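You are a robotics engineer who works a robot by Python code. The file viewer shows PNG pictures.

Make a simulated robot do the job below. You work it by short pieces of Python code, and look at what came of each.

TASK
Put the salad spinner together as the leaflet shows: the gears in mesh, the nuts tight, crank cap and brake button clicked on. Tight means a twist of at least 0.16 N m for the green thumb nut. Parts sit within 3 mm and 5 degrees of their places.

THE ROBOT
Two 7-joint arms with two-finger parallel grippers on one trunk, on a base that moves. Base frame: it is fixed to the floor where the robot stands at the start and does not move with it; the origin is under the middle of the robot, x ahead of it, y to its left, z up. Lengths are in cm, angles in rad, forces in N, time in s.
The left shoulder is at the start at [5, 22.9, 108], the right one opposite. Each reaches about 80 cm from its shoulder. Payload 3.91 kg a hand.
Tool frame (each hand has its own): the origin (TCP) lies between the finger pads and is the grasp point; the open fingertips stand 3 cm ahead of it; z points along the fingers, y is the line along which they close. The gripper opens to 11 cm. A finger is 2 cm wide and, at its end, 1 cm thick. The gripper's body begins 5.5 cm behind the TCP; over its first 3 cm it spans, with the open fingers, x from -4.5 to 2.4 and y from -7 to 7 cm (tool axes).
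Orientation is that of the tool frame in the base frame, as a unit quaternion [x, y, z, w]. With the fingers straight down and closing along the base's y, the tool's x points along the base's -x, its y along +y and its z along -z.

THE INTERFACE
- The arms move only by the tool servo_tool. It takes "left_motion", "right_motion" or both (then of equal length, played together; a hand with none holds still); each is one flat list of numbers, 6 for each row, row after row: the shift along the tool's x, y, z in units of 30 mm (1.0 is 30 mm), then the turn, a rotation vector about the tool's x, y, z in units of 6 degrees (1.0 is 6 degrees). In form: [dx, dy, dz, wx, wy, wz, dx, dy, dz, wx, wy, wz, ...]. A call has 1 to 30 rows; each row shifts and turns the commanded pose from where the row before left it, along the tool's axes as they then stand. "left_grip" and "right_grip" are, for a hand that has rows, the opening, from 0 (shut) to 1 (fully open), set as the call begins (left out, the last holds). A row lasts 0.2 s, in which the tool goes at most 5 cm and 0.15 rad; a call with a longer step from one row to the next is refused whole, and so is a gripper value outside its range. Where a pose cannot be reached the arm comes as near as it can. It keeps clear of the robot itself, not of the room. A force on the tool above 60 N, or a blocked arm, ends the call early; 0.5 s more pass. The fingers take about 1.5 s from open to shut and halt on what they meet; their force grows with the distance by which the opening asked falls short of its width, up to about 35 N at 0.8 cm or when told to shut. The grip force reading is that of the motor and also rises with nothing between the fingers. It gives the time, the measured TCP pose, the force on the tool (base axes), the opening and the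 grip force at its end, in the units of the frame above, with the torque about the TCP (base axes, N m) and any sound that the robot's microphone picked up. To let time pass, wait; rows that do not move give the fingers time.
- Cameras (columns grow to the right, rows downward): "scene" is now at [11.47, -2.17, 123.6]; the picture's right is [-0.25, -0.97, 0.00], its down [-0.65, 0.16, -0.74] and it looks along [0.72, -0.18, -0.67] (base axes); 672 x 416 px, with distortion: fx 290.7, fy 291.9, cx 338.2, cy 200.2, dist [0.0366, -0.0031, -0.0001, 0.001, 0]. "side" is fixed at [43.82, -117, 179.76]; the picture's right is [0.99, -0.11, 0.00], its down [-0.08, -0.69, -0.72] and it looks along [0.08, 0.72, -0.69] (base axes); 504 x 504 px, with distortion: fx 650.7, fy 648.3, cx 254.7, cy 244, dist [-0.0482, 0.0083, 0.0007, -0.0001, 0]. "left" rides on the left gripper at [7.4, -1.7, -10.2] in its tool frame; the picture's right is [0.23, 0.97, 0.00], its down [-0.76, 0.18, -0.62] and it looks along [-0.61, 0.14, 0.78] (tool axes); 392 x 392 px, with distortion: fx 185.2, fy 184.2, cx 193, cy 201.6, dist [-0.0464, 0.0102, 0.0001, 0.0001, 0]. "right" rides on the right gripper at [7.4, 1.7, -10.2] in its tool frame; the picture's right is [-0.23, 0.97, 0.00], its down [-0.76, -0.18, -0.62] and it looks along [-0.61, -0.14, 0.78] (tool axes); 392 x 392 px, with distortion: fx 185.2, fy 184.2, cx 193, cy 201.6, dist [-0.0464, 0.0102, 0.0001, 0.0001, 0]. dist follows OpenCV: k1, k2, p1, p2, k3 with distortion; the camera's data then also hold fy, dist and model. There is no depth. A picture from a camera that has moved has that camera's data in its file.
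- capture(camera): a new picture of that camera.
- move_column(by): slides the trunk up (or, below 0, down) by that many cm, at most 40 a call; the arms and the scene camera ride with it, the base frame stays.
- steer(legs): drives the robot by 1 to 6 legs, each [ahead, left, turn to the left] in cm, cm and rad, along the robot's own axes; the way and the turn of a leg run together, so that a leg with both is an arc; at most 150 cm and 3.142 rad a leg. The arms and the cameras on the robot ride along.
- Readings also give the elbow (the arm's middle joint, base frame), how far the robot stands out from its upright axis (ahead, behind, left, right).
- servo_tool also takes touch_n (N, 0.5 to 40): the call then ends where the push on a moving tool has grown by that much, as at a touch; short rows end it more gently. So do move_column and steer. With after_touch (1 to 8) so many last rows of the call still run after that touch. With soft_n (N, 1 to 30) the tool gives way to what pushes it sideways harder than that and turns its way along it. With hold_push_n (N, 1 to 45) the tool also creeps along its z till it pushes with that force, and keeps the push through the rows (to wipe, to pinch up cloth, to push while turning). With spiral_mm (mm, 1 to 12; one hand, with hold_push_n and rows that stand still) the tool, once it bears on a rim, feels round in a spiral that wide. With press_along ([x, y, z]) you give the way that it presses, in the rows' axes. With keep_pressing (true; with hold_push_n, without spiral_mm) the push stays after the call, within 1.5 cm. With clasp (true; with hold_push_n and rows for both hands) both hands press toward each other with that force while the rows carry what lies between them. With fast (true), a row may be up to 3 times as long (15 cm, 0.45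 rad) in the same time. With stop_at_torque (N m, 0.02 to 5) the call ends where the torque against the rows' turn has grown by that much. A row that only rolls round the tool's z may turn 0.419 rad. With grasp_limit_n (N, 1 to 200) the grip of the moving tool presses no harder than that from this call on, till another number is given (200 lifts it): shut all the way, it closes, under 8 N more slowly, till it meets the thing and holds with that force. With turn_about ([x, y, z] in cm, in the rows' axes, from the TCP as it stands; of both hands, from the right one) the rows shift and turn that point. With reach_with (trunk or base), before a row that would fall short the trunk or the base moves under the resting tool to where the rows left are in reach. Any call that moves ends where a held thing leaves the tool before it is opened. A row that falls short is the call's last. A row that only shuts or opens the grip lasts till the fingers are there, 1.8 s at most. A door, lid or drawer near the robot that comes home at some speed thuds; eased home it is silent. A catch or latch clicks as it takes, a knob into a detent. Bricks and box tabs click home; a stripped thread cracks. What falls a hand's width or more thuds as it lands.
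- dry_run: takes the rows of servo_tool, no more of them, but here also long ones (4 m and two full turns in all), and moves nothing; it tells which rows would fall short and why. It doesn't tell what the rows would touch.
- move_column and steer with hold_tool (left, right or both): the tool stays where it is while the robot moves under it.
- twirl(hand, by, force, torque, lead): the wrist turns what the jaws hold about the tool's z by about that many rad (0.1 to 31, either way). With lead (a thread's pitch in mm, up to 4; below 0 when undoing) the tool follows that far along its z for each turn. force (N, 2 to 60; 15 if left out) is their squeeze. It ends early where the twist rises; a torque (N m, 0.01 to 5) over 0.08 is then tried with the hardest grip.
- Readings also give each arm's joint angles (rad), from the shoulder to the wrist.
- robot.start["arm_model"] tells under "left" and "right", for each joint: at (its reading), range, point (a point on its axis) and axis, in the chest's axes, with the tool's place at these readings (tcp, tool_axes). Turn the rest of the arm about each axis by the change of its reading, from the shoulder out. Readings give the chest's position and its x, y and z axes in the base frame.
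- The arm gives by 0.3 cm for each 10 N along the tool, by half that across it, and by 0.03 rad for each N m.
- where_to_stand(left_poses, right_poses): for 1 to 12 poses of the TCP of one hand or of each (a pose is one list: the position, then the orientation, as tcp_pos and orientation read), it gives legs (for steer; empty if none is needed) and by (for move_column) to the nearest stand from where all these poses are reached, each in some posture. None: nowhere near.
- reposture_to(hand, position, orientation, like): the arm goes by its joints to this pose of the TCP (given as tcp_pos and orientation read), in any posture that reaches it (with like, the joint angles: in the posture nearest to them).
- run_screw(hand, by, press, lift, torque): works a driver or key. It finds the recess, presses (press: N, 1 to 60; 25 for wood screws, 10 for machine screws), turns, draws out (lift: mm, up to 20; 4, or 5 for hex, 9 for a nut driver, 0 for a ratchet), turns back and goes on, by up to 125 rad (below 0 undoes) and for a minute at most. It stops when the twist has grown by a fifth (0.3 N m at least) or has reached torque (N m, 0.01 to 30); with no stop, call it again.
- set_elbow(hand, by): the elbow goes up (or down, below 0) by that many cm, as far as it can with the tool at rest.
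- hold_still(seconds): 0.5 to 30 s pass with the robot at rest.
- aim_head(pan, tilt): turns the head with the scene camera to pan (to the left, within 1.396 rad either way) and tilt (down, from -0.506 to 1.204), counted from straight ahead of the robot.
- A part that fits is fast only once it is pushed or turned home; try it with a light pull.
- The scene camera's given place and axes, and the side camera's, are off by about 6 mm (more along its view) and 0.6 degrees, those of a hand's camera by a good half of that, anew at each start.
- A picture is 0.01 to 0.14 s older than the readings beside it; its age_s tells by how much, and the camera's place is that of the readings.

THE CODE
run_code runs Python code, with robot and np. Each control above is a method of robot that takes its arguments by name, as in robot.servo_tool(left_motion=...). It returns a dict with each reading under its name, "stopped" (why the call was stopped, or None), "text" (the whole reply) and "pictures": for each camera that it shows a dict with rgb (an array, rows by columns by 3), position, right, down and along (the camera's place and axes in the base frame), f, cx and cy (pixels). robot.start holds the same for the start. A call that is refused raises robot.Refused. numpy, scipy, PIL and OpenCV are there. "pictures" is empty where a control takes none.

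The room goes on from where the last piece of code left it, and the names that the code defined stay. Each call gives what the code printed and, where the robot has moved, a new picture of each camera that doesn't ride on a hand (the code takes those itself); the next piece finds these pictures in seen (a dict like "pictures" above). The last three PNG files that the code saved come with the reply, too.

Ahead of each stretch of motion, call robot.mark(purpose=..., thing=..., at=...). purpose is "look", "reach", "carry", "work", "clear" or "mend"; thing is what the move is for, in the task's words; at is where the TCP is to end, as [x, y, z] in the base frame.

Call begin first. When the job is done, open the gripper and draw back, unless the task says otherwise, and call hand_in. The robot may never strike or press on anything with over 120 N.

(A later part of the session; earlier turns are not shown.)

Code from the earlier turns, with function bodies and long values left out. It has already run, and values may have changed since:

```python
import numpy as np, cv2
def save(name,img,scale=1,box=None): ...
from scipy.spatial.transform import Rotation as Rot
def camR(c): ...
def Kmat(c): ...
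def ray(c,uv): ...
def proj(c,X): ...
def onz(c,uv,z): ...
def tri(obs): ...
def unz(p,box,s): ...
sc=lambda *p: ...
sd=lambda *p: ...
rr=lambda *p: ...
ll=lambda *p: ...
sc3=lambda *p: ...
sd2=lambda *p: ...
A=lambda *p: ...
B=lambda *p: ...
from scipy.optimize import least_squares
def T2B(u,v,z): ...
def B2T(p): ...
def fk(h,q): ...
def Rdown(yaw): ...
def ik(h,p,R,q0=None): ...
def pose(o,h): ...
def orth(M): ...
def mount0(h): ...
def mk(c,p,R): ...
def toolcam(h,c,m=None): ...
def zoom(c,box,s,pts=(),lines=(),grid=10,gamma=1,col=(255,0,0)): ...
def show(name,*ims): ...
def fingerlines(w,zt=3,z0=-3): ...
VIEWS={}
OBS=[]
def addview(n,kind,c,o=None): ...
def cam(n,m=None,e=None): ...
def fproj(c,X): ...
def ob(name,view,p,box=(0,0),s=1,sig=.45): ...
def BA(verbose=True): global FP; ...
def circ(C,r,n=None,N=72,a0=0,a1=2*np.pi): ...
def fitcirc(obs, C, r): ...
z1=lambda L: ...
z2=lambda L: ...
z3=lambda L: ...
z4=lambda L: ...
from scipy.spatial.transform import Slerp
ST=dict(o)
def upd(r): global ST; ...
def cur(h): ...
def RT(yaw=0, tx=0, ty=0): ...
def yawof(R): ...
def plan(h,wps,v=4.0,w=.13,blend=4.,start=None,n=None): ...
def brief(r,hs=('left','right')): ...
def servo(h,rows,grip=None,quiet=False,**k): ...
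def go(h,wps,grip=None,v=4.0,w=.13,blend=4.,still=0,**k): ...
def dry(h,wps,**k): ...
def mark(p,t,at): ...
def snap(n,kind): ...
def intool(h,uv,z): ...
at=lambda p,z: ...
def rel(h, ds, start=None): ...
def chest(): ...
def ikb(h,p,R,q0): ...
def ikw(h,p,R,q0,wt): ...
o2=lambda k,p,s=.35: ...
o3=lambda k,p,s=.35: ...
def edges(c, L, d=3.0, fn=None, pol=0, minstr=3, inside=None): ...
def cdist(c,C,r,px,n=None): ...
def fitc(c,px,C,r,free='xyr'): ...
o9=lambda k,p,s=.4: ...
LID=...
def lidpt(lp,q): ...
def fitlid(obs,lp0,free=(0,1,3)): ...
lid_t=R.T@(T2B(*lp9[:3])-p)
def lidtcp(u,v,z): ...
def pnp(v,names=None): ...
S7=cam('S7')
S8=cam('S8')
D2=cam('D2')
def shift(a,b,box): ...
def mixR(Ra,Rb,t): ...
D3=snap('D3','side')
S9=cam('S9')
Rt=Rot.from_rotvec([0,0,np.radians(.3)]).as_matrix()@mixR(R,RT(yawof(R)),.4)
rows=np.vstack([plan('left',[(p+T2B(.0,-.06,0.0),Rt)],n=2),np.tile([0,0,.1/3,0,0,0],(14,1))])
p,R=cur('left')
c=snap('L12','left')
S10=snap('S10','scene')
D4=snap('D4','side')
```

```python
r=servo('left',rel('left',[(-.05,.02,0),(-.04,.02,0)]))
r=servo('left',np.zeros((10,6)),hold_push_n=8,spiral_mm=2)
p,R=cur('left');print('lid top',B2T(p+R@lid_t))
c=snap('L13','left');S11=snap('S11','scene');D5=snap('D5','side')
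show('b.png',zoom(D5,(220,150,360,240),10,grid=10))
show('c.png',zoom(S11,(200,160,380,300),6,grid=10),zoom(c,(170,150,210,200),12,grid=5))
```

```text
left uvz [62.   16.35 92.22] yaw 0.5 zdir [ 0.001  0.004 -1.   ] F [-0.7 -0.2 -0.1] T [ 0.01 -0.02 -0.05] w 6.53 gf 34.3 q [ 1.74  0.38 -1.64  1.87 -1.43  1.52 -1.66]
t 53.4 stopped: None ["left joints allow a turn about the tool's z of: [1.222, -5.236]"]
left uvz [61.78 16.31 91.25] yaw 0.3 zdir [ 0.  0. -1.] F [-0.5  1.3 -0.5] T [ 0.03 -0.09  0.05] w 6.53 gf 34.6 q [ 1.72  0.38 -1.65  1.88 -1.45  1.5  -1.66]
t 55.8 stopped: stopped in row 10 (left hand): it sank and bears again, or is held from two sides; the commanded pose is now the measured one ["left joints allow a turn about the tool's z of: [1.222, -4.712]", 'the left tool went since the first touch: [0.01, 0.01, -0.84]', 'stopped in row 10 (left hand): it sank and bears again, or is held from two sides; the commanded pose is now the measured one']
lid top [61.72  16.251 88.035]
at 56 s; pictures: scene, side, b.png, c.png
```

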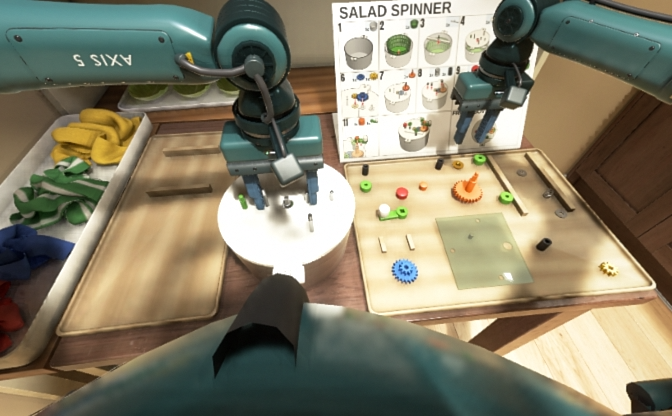

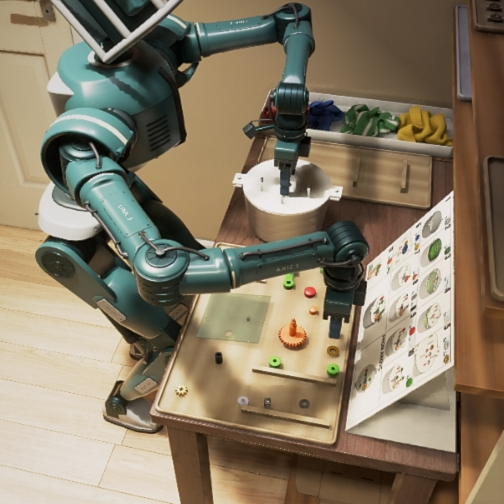

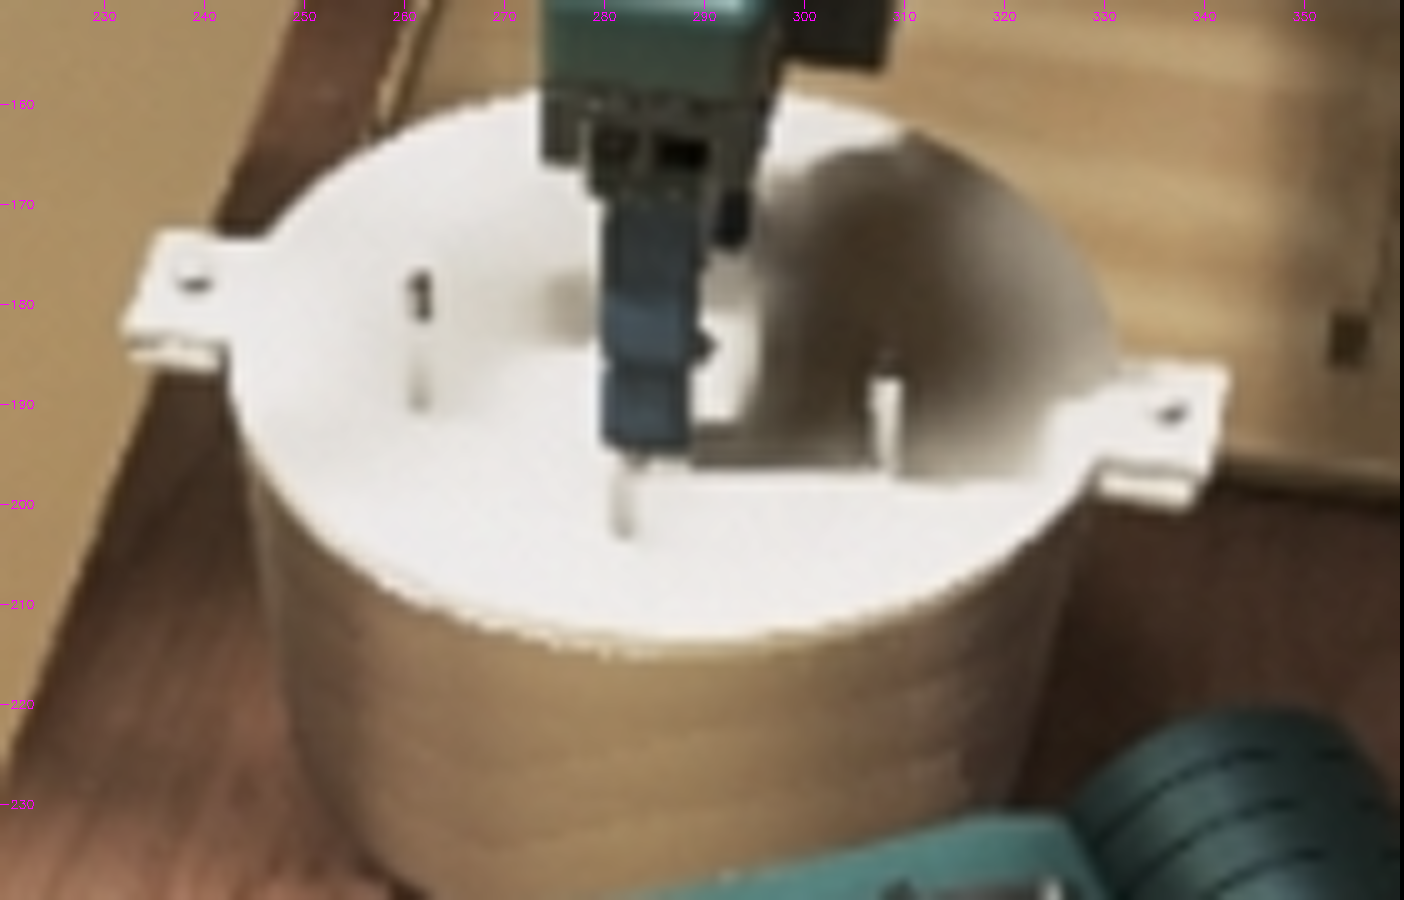

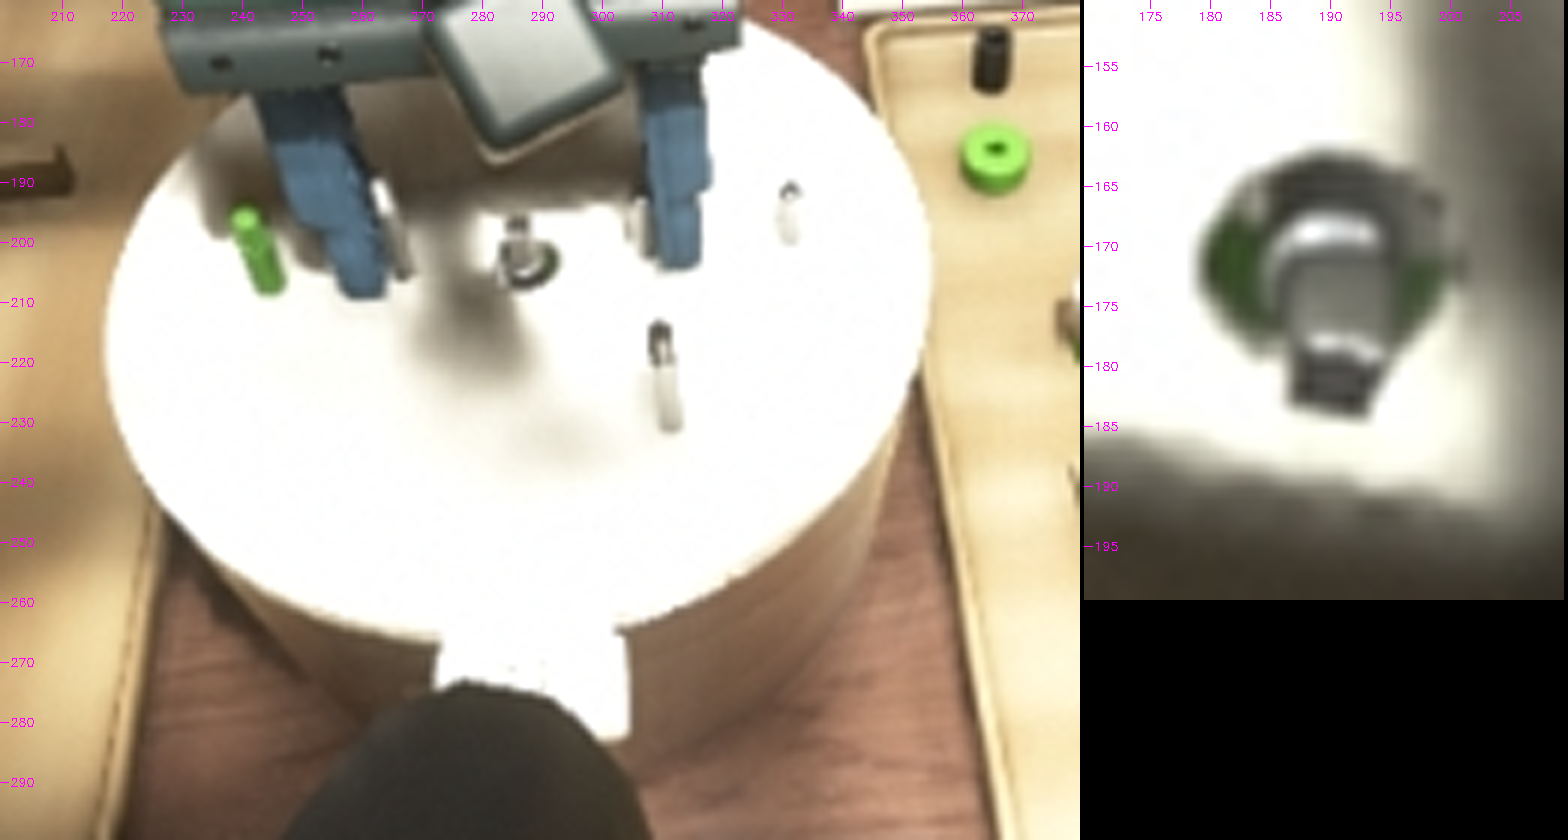

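```python
mark('clear','lid',T2B(60,41,99))
r=servo('left',np.zeros((1,6)),grip=7.5)
p,R=cur('left')
r=go('left',[(p+[0,0,6.5],R)],v=2.5,quiet=True)
c=snap('L14','left')
r=go('left',[(T2B(60,41,99),RT(0))],v=4)
c2=snap('L15','left');S12=snap('S12','scene')
show('a.png',zoom(c,(60,0,330,250),5,grid=20,gamma=1.5))
show('b.png',zoom(S12,(200,135,380,300),7,grid=10,gamma=1.5))
```

```text
left uvz [61.78 16.31 91.24] yaw 0.3 zdir [ 0.  0. -1.] F [ 0.3 -0.8 -0.7] T [-0.03  0.02  0.03] w 7.51 gf 0.0 q [ 1.72  0.38 -1.65  1.88 -1.45  1.5  -1.66]
t 56.3 stopped: None ["left joints allow a turn about the tool's z of: [1.222, -4.712]"]
left uvz [60.19 41.08 98.75] yaw 0.3 zdir [ 0.    -0.002 -1.   ] F [-0.3  0.8  0.7] T [0. 0. 0.] w 7.51 gf 0.1 q [ 1.84  1.16 -1.53  2.09 -1.33  1.76 -2.18]
t 59.6 stopped: None ["left joints allow a turn about the tool's z of: [0.698, -5.236]"]
at 60 s; pictures: scene, side, a.png, b.png
```

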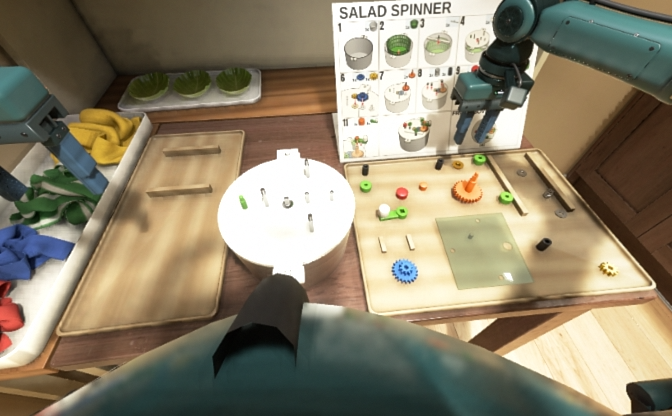

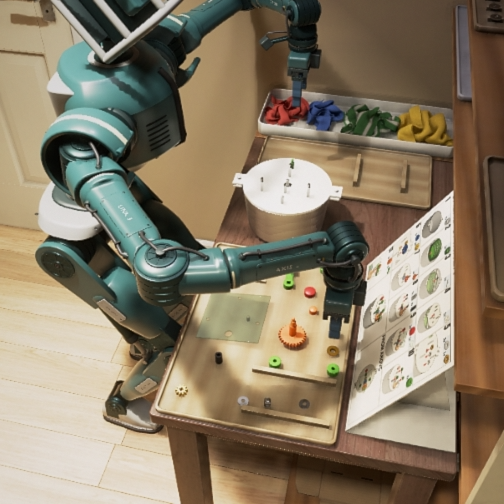

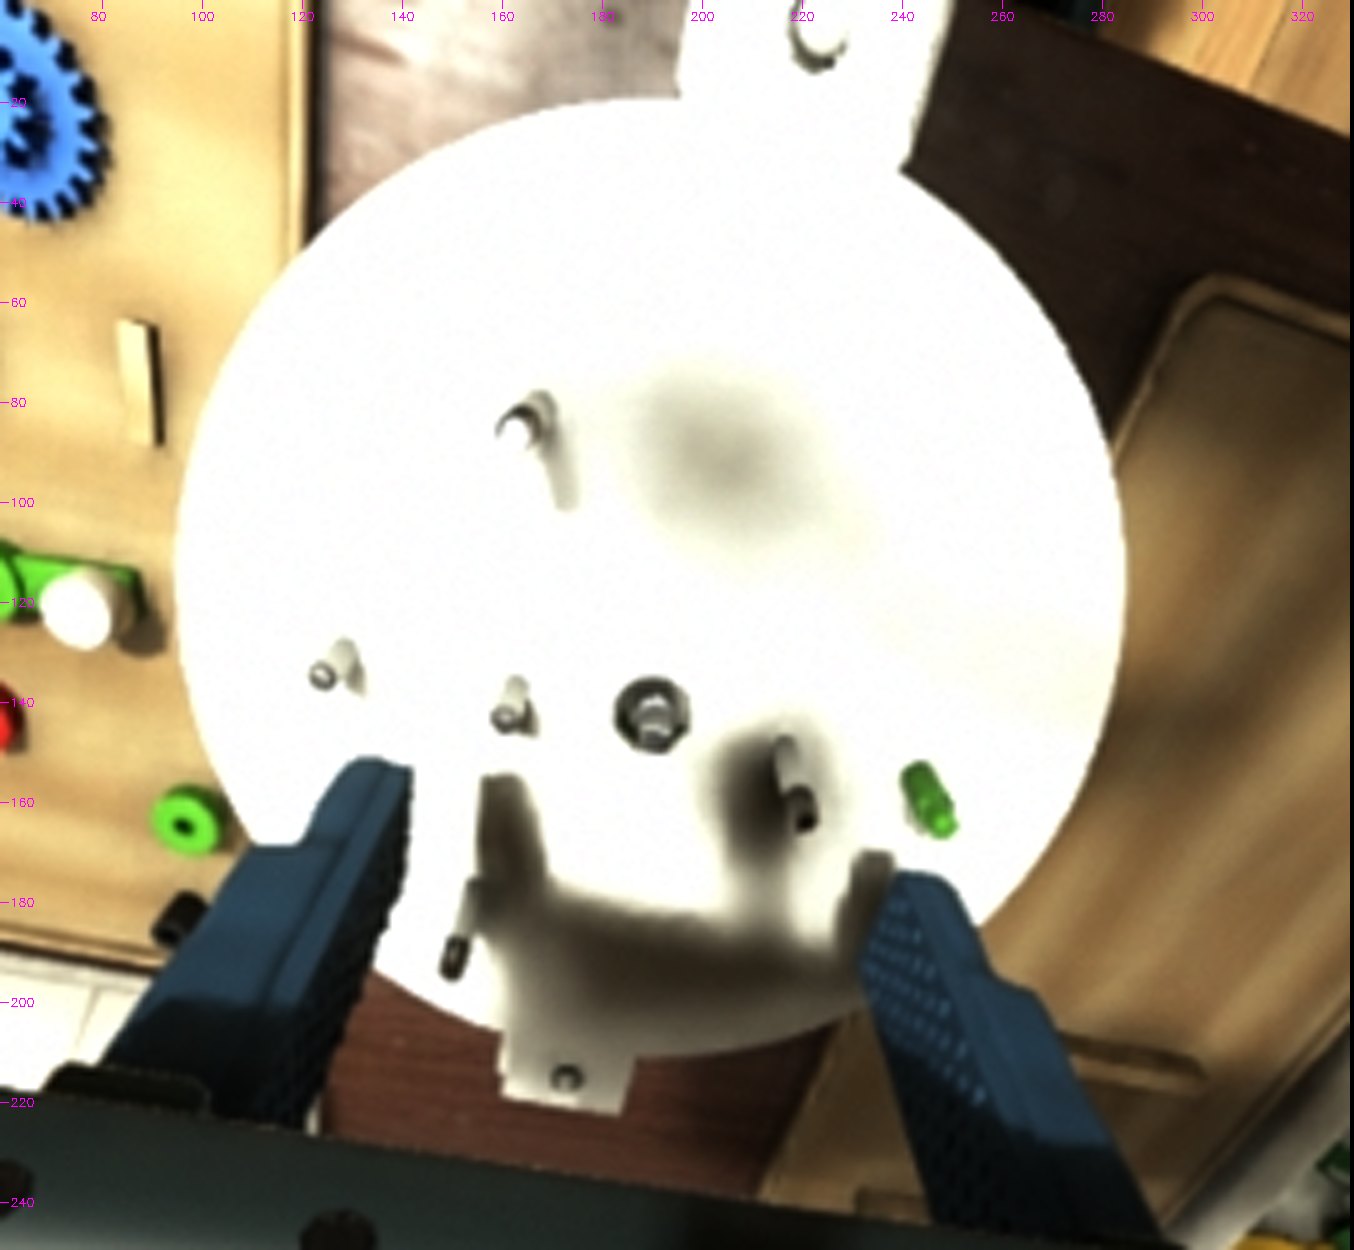

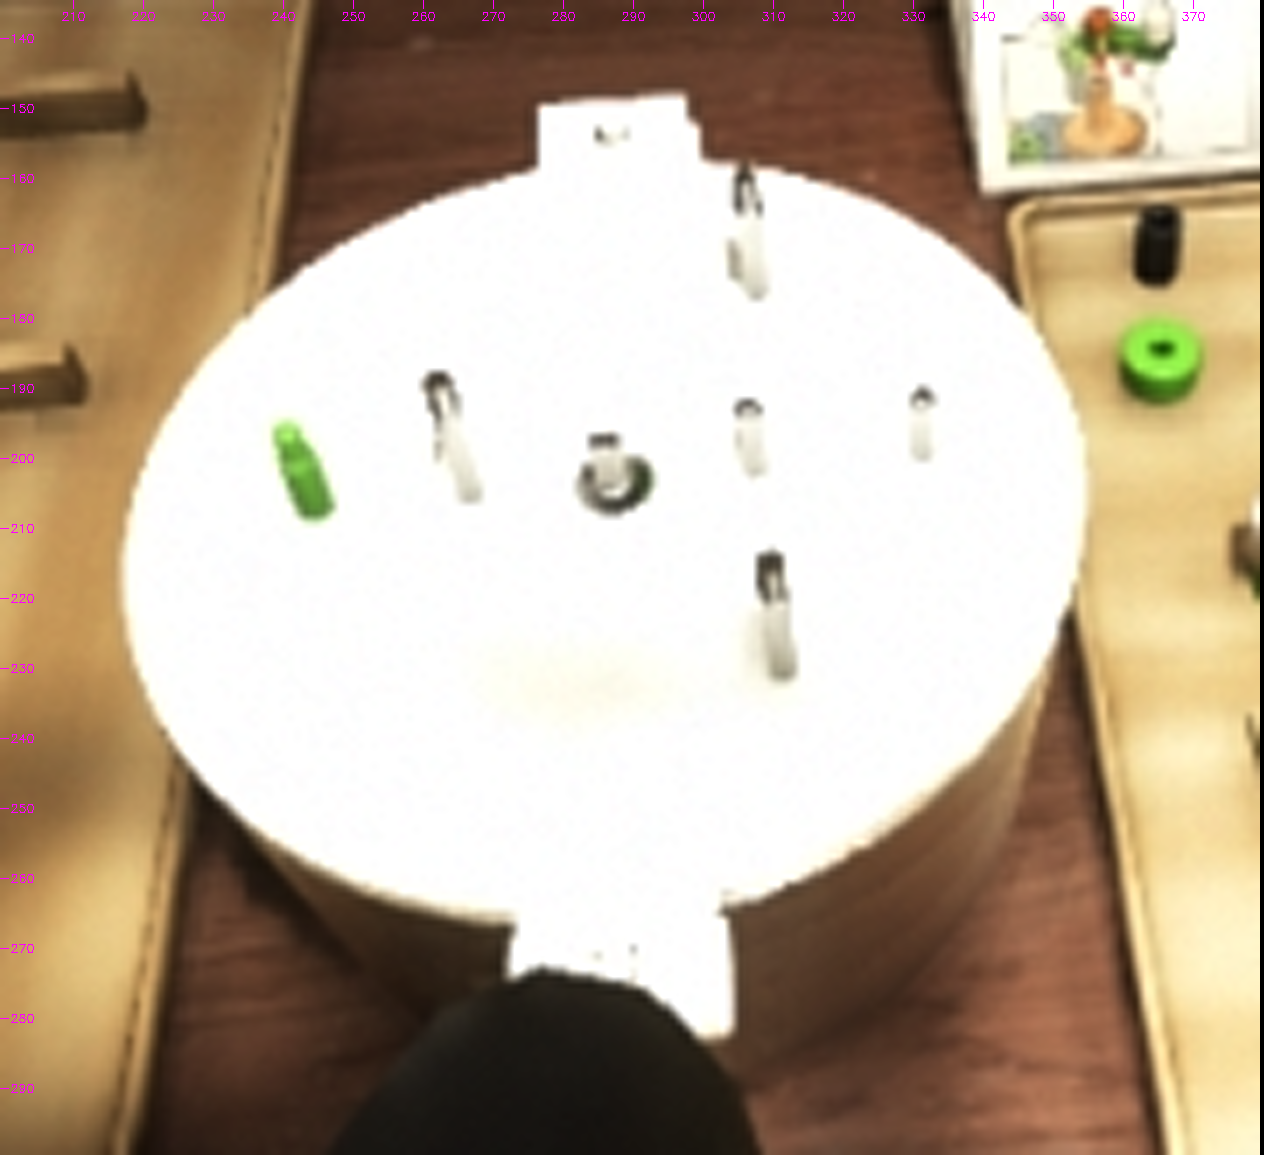

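```python
c=cam('L14')
o14=[(c,k,unz(p_,(60,0),5)) for k,p_ in dict(pinO=(345,652),pinOtip=(322,677),pinB=(515,690),pinBtip=(506,718),hole=(652,713),postL=(784,747),postLtip=(805,822),brake=(918,777),braketip=(943,824),postFtip=(451,971),lugF=(567,1078),postNtip=(515,433),postN=(539,408)).items()]
lp,e=fitlid(o14,[61.8,16.25,88.05,0],(0,1,2,3));print(lp,np.abs(e).mean())
c=cam('S12')
o12=[(c,k,unz(p_,(200,135),7)) for k,p_ in dict(pinO=(922,452),pinOtip=(922,398),pinB=(755,466),pinBtip=(747,408),hole=(615,481),postL=(469,492),postLtip=(436,380),brake=(316,505),braketip=(286,433),postFtip=(744,171),postF=(757,290),postNtip=(769,558),postN=(781,670)).items()]
lp2,e=fitlid(o12,[61.8,16.25,88.05,0],(0,1,2,3));print(lp2,np.abs(e).mean())
EST={h:cur(h) for h in('left','right')}
EST['right']=(EST['right'][0]+T2B(-.06,.03,-.04),mixR(EST['right'][1],RT(0),.5))
def servo(h,rows,grip=None,quiet=False,**k):
    rows=np.array(rows,float).reshape(-1,6);a={h+'_motion':[float(x) for x in rows.ravel()]}
    if grip is not None: a[h+'_grip']=float(np.clip(grip/11,0,1))
    r=upd(robot.servo_tool(**a,**k));p,R=EST[h]
    for w in rows: p=p+R@w[:3]*3;R=R@Rot.from_rotvec(np.radians(6)*w[3:]).as_matrix()
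    pm,Rm=cur(h)
    if r['stopped'] or any(x in k for x in('hold_push_n','soft_n','turn_about')) or np.linalg.norm(pm-p)>.5: EST[h]=(pm,Rm)
    elif np.abs(rows).max()>0: EST[h]=(p+.3*(pm-p),mixR(R,Rm,.3))
    if not quiet: brief(r,(h,));print('  est',B2T(EST[h][0]).round(2),'meas-pred',B2T(pm-p).round(2))
    return r
def go(h,wps,grip=None,v=4.0,w=.13,blend=4.,still=0,**k):
    rows=plan(h,wps,v,w,blend,start=EST[h])
    if still: rows=np.vstack([rows,np.zeros((still,6))])
    return servo(h,rows,grip,**k)
def brief(r,hs=('left','right')):
    for h in hs:
        p,R=pose(r,h);print(h,'uvz',B2T(p).round(2),'yaw %.1f'%yawof(R),'zdir',B2T(R[:,2])[:2].round(3),'F',B2T(r[h+'_wrist_force']).round(1),'T',B2T(r[h+'_torque']).round(2),'w',r[h+'_grip_width'],'gf',r[h+'_gripper_force'],'q',np.round(r[h+'_joint angles'],2))
    known=('time','left_','right_','trunk','robot x','stands','chest','head','left joints','right joints')
    print('  t',r['time'],[x for x in r['text'].split('\n') if not x.startswith(known)])
def snap(n,kind):
    c=robot.capture(camera=kind)['pictures'][kind];addview(n,kind,c,ST)
    if kind in EST: VIEWS[n]['p'],VIEWS[n]['R']=EST[kind]
    return cam(n)
mark('reach','brass washer',T2B(77.58,-19.43,79.8))
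r=go('right',[(T2B(77.58,-19.43,79.82),RT(0))],grip=3.4,v=1.6)
c=snap('R10','right')
show('a.png',zoom(c,(150,140,240,210),12,grid=5))
```

```text
[61.816 16.282 88.096  0.191] 0.25661112298792194
[61.789 16.252 88.068  0.055] 0.14611246951224097
right uvz [ 77.52 -19.33  79.71] yaw 0.3 zdir [0.006 0.003] F [0.2 0.3 0.5] T [-0.02 -0.03  0.03] w 3.41 gf 0.0 q [ 1.34  0.83 -1.48  1.3   1.44 -1.44  0.46]
  t 61.3 []
  est [ 77.56 -19.4   79.79] meas-pred [-0.06  0.1  -0.11]
at 61 s; pictures: scene, side, a.png
```

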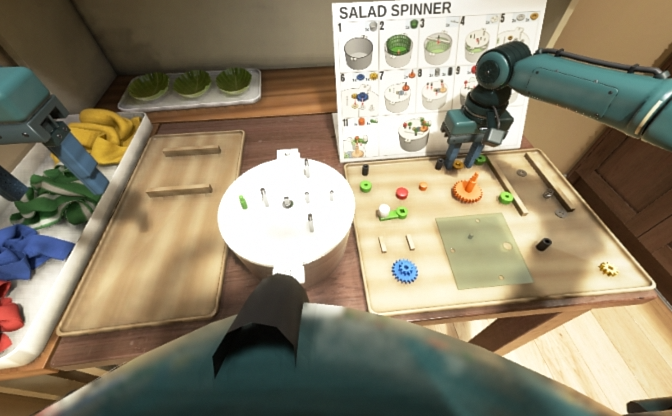

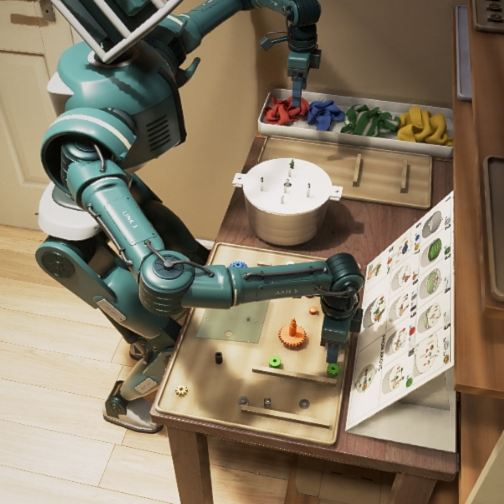

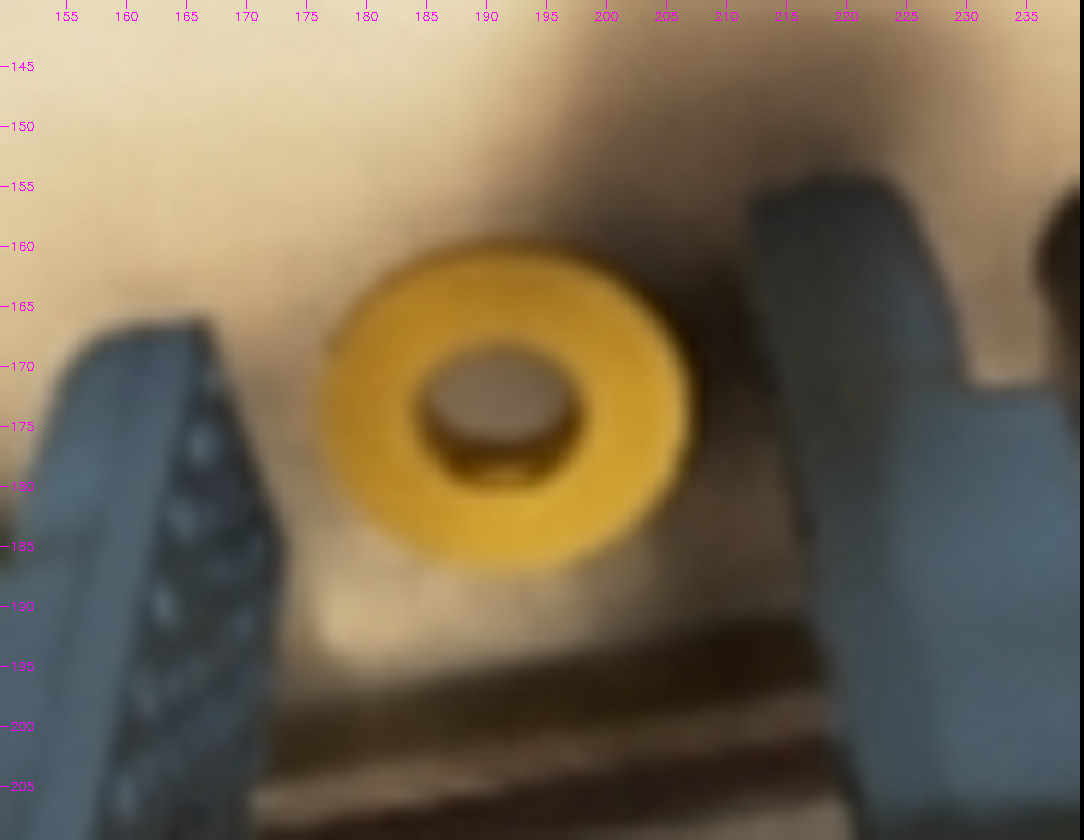

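```python
r=servo('right',np.zeros((1,6)),grip=0)
c=snap('R11','right')
def tcam(c,h='right'): return toolcam(h,c)
def tcirc(C,r,N=72,a0=0,a1=2*np.pi):
    t=np.linspace(a0,a1,N+1);return np.array(C)+r*np.c_[np.cos(t),np.sin(t),0*t]
def ring(c,C,r,d=2.5,fn=None,pol=0,arcs=((0,360),),free='xyr',it=2,minstr=3):
    C=np.array(C,float)
    for i in range(it):
        px=np.vstack([edges(c,fproj(c,circ(C,r,N=max(8,int(abs(b-a)/8)),a0=np.radians(a),a1=np.radians(b))),d,fn,pol,minstr,inside=fproj(c,C)) for a,b in arcs])
        C,r,e=fitc(c,px,C,r,free);d=max(1.2,d*.6)
    return C,r,e,px
tc=tcam(c);zt=EST['right'][0][2]-77.17
C0=onz(tc,(191,174.3),zt)
Ch,rh,e,px=ring(tc,C0,.57);print(Ch,rh,e)
Co,ro,e2,px2=ring(tc,C0,1.25,fn=lambda im:im[...,0]-im[...,2],pol=-1);print(Co,ro,e2)
show('a.png',zoom(c,(150,140,240,210),12,grid=5,lines=[fproj(tc,circ(Ch,rh)),fproj(tc,circ(Co,ro))]))
```

```text
right uvz [ 77.53 -19.33  79.7 ] yaw 0.3 zdir [0.006 0.003] F [0.7 0.3 1.4] T [-0.01  0.01  0.03] w 2.25 gf 34.8 q [ 1.34  0.83 -1.48  1.3   1.44 -1.44  0.46]
  t 62.0 []
  est [ 77.56 -19.4   79.79] meas-pred [-0.03  0.07 -0.09]
[ 0.006 -0.034  2.617] 0.5612150457827751 0.12293606368798043
[ 0.004 -0.035  2.617] 1.2044594793019487 0.14412632088374216
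at 62 s; pictures: scene, side, a.png
```

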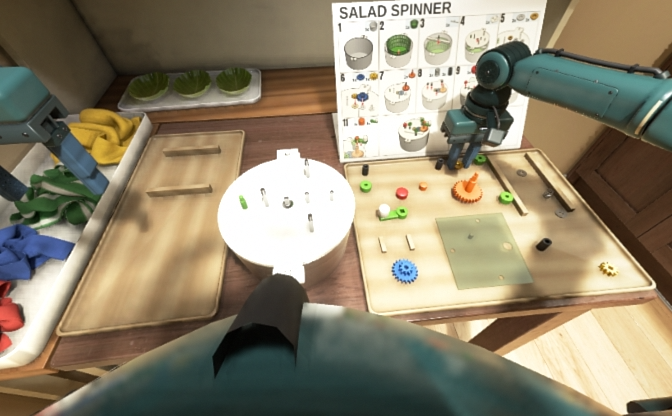

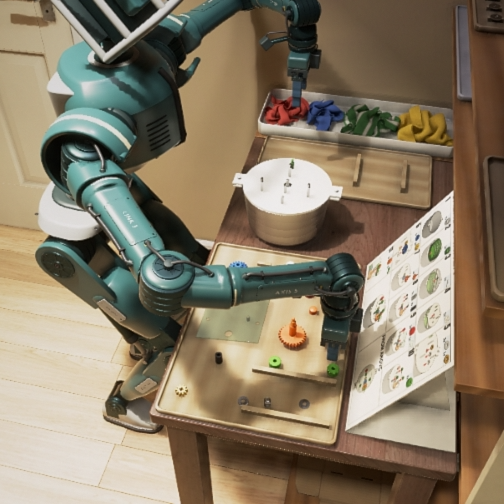

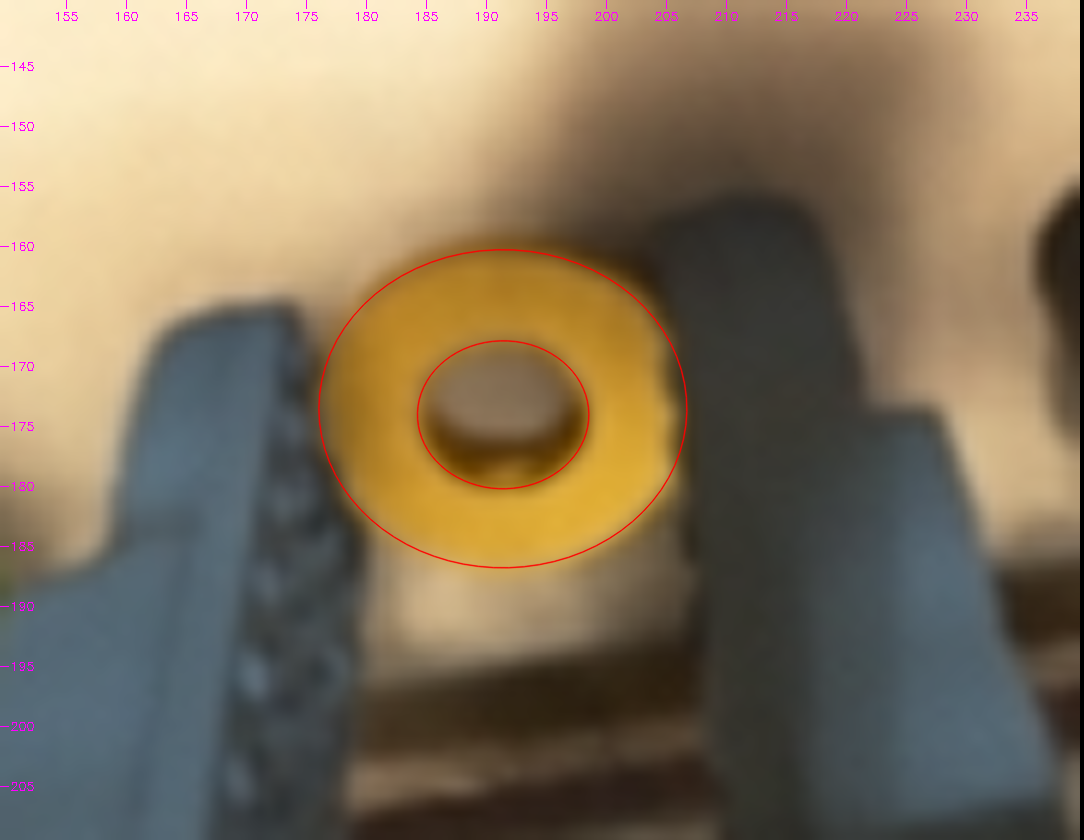

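```python
part_t=np.array([.005,-.035,2.62])
LP=np.array([61.81,16.26,88.07,0.1])
mark('carry','brass washer',T2B(61.81,16.26,91))
wp=[(T2B(77.5,-19.4,88),RT(0)),(T2B(68,0,97.5),RT(55)),(T2B(61.81,16.24,97.5),RT(90)),(T2B(61.81,16.24,93.6),RT(90))]
r=go('right',wp,blend=5)
c=snap('R12','right')
def lidov(c,lp): return fproj(c,np.array([lidpt(lp,k) for k in LID]))
show('a.png',zoom(c,(60,40,330,250),5,grid=20,pts=lidov(c,LP),gamma=1.3))
```

```text
right uvz [61.81 16.24 93.67] yaw 89.9 zdir [0. 0.] F [0.3 0.5 0.1] T [ 0.01 -0.01  0.02] w 2.25 gf 34.9 q [ 1.58  0.19 -1.43  1.73  1.61 -1.71 -0.02]
  t 65.8 []
  est [61.81 16.24 93.62] meas-pred [-0.    0.    0.07]
at 66 s; pictures: scene, side, a.png
```

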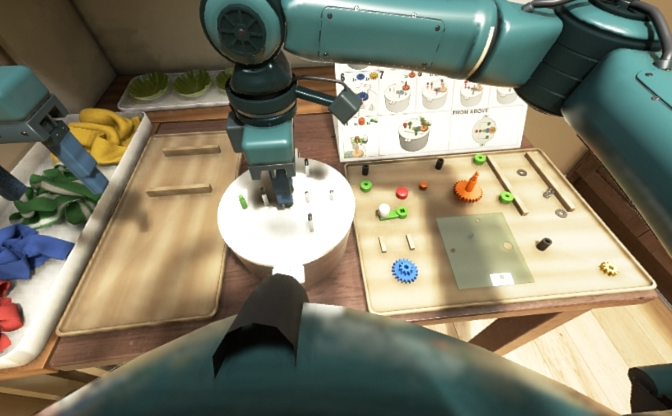

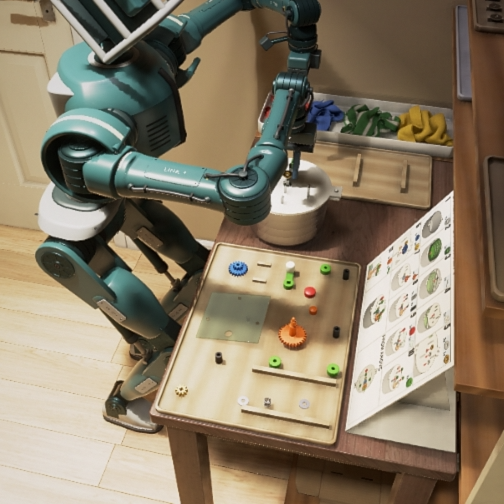

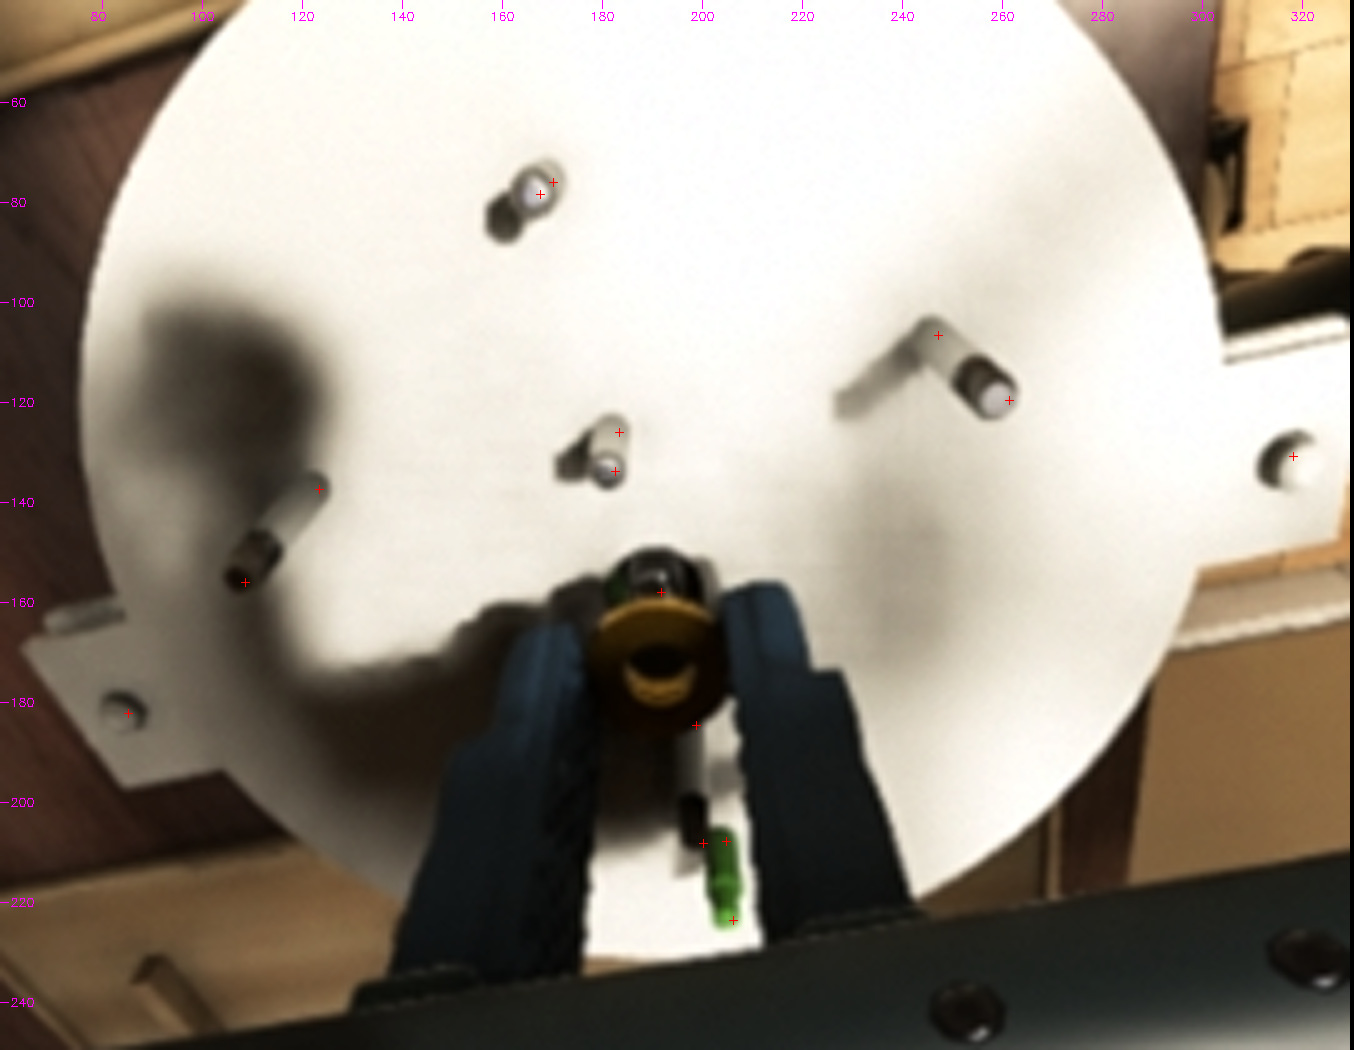

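```python
c=cam('R12')
def crops(c,lp,keys,half=14,s=12,gamma=1.3,ncol=4):
    ims=[]
    for k in keys:
        a=fproj(c,lidpt(lp,k));b=fproj(c,lidpt(lp,k+'tip')) if k+'tip' in LID else a;m=np.round((a+b)/2).astype(int)
        im=zoom(c,(m[0]-half,m[1]-half,m[0]+half,m[1]+half),s,grid=5,gamma=gamma,pts=[a,b]);cv2.putText(im,k,(40,2*half*s-6),0,.5,(0,0,255),1);ims.append(im)
    while len(ims)%ncol: ims.append(0*ims[0])
    return np.vstack([np.hstack(ims[i:i+ncol]) for i in range(0,len(ims),ncol)])
show('a.png',crops(c,LP,['pinO','pinB','postN','postF','brake','lugN','lugF','hole'],half=16,s=12))
```

```text
at 66 s; pictures: a.png
```

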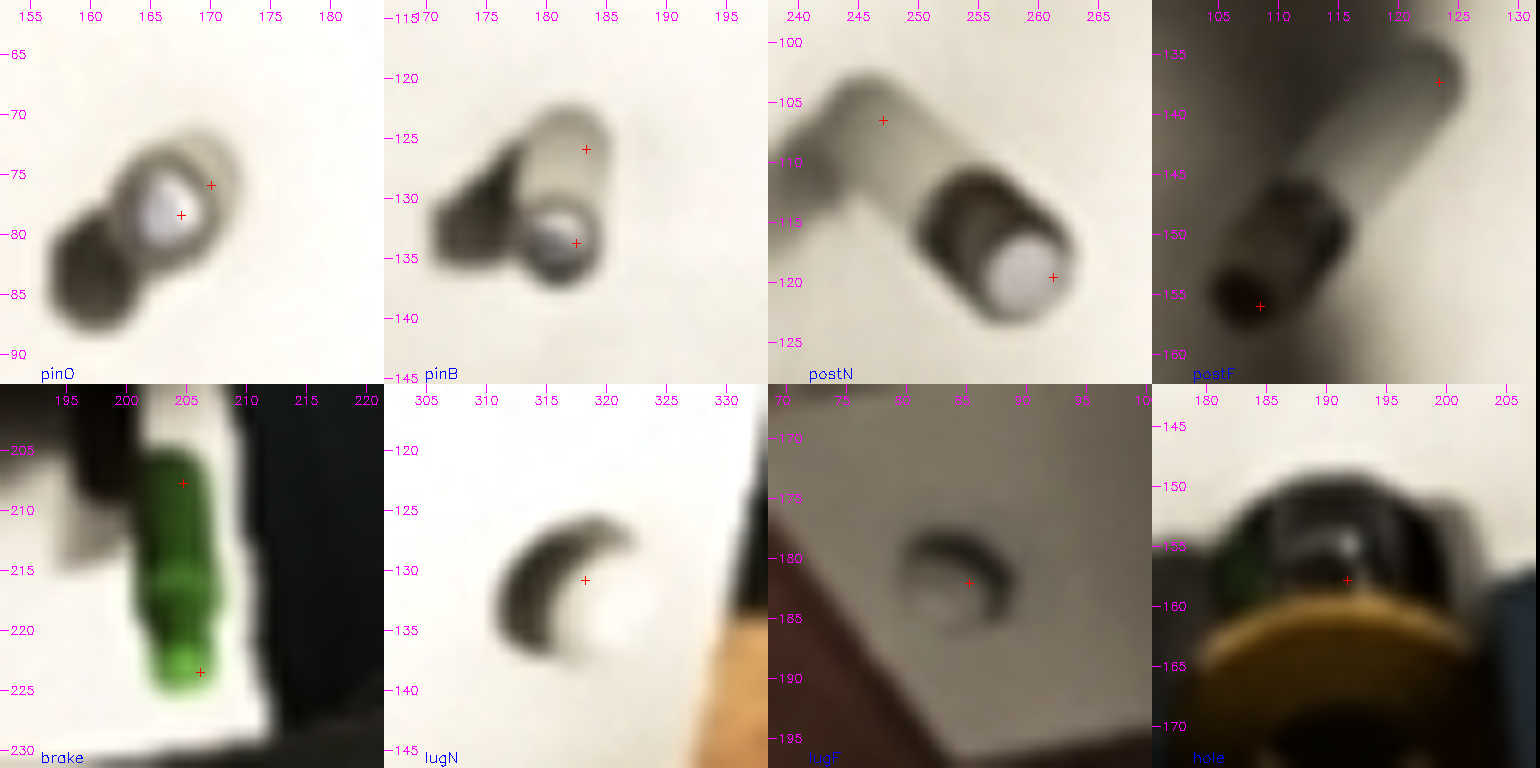

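```python
LOBS=[]
ren=dict(lidhole='hole',lidholeN='lugN',lidholeF='lugF',brakebase='brake')
for k,v,uv,s in OBS:
    k2=ren.get(k,k)
    if k2 in LID and v in('L7','L8','L5'): LOBS.append((v,k2,uv))
for c_,k,uv in o14: LOBS.append(('L14',k,np.array(uv)))
for c_,k,uv in o12: LOBS.append(('S12',k,np.array(uv)))
def lob(v,**d):
    for k,uv in d.items(): LOBS.append((v,k,np.array(uv,float)))
lob('R12',pinO=(168.6,76.0),pinOtip=(166.3,78.2),pinB=(181.8,125.8),pinBtip=(180.9,133.7),postN=(245.5,106.5),postNtip=(258.7,119.2),postF=(122,137.2),postFtip=(107.3,155.3),brake=(203.5,207.5),braketip=(204.7,223),lugN=(317.0,131.6),lugF=(84.2,181.8))
def mklid(x):
    b,o_,l,pu,pv,br,lg,hb,ho,hp,hbr=x
    return dict(hole=(0,0,0),pinB=(0,b,0),pinBtip=(0,b,hb),pinO=(0,o_,0),pinOtip=(0,o_,ho),postL=(0,l,0),postLtip=(0,l,hp),postN=(-pu,pv,0),postNtip=(-pu,pv,hp),postF=(pu,pv,0),postFtip=(pu,pv,hp),brake=(0,br,0),braketip=(0,br,hbr),lugN=(-lg,0,0),lugF=(lg,0,0))
LX=np.array([-2.94,-6.53,3.02,5.19,-3.24,6.23,11.03,1.9,1.8,3.65,2.45]);LX0=LX.copy();LPV={}
def lidBA():
    global LID,LX
    vs=sorted({v for v,_,_ in LOBS});base=lambda v:np.array([82.38,38.98,78.9,-.35]) if v in('L5','L7','L8') else LP
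    def f(x,rep=False):
        L=mklid(x[:11]);r=[(x[:11]-LX0)/.15]
        for i,v in enumerate(vs):
            y=x[11+6*i:17+6*i];lp=base(v)+y[:4];c=cam(v,None,np.r_[0,0,0,y[4],y[5],0])
            d=np.array([fproj(c,lidpt(lp,L[k]))-uv for vv,k,uv in LOBS if vv==v]);z=d.ravel()/.3
            r+= [z/(1+z*z/6)**.25,y/[.12,.12,.1,.3,.002,.002]]
            if rep: LPV[v]=lp;print(v,lp,y[4:],'rms %.2f'%np.sqrt((d**2).mean()))
        return np.concatenate(r)
    s=least_squares(f,np.r_[LX,np.zeros(6*len(vs))]);f(s.x,True);LX=s.x[:11];LID=mklid(LX);print(LX)
lidBA()
def lidview(v,yaw=None):
    o_=[(cam(v),k,uv) for vv,k,uv in LOBS if vv==v];lp0=LP.copy()
    lp,e=fitlid(o_,lp0,(0,1,2,3));print(v,'lid',lp,'err %.2f'%np.abs(e).mean());return lp
lp=lidview('R12')
p,R=EST['right'];print('bush top',B2T(p+R@part_t),'need',B2T(lidpt(lp,'hole')-(p+R@part_t)))
```

```text
L14 [61.819 16.298 88.102  0.152] [0.    0.001] rms 0.27
L5 [82.339 39.108 78.97  -0.044] [-0.     0.001] rms 0.36
L7 [82.341 39.014 78.864 -0.47 ] [ 0. -0.] rms 0.28
L8 [82.455 38.995 78.983 -0.29 ] [-0.001 -0.001] rms 0.28
R12 [61.938 16.257 88.048 -0.034] [-0.    -0.001] rms 0.17
S12 [61.816 16.275 88.061  0.045] [0. 0.] rms 0.16
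[-2.964 -6.559  3.027  5.187 -3.267  6.234 11.025  1.886  1.696  3.577  2.345]
R12 lid [61.934 16.258 88.045 -0.049] err 0.14
bush top [61.844 16.236 91.001] need [ 0.091  0.021 -2.956]
at 66 s; pictures: none, as the robot has not moved
```

```python
def lower(h,d,fast,total,step=.12,touch=3,**k):
    nf=max(2,int(np.ceil(fast/.4)));ds=[(d[0]/2*(i<2),d[1]/2*(i<2),-fast/nf) for i in range(nf)]
    n=int(np.ceil((total-fast)/step));ds+=[(0,0,-(total-fast)/n)]*n
    R=EST[h][1];rows=np.array([np.r_[R.T@T2B(*x)/3,0,0,0] for x in ds]);z0=EST[h][0][2]
    r=servo(h,rows,touch_n=touch,**k);print('  went down %.2f'%(z0-cur(h)[0][2]));return r
r=lower('right',(.09,.02),.8,3.0,step=.14)
c=snap('R13','right')
show('a.png',zoom(c,(150,120,240,220),10,grid=5,gamma=.7))
```

```text
right uvz [61.87 16.37 90.98] yaw 89.9 zdir [0. 0.] F [ 0.   0.  -0.5] T [ 0.01 -0.01 -0.01] w 2.25 gf 34.9 q [ 1.55  0.19 -1.48  1.73  1.56 -1.66 -0.03]
  t 69.8 ["stopped in row 17 (right hand): the force on the tool changed by as much as was asked; the commanded pose now lies on the row's line, as far along as the tool got"]
  est [61.87 16.37 90.98] meas-pred [-0.03  0.11  0.36]
  went down 2.64
at 70 s; pictures: scene, side, a.png
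```

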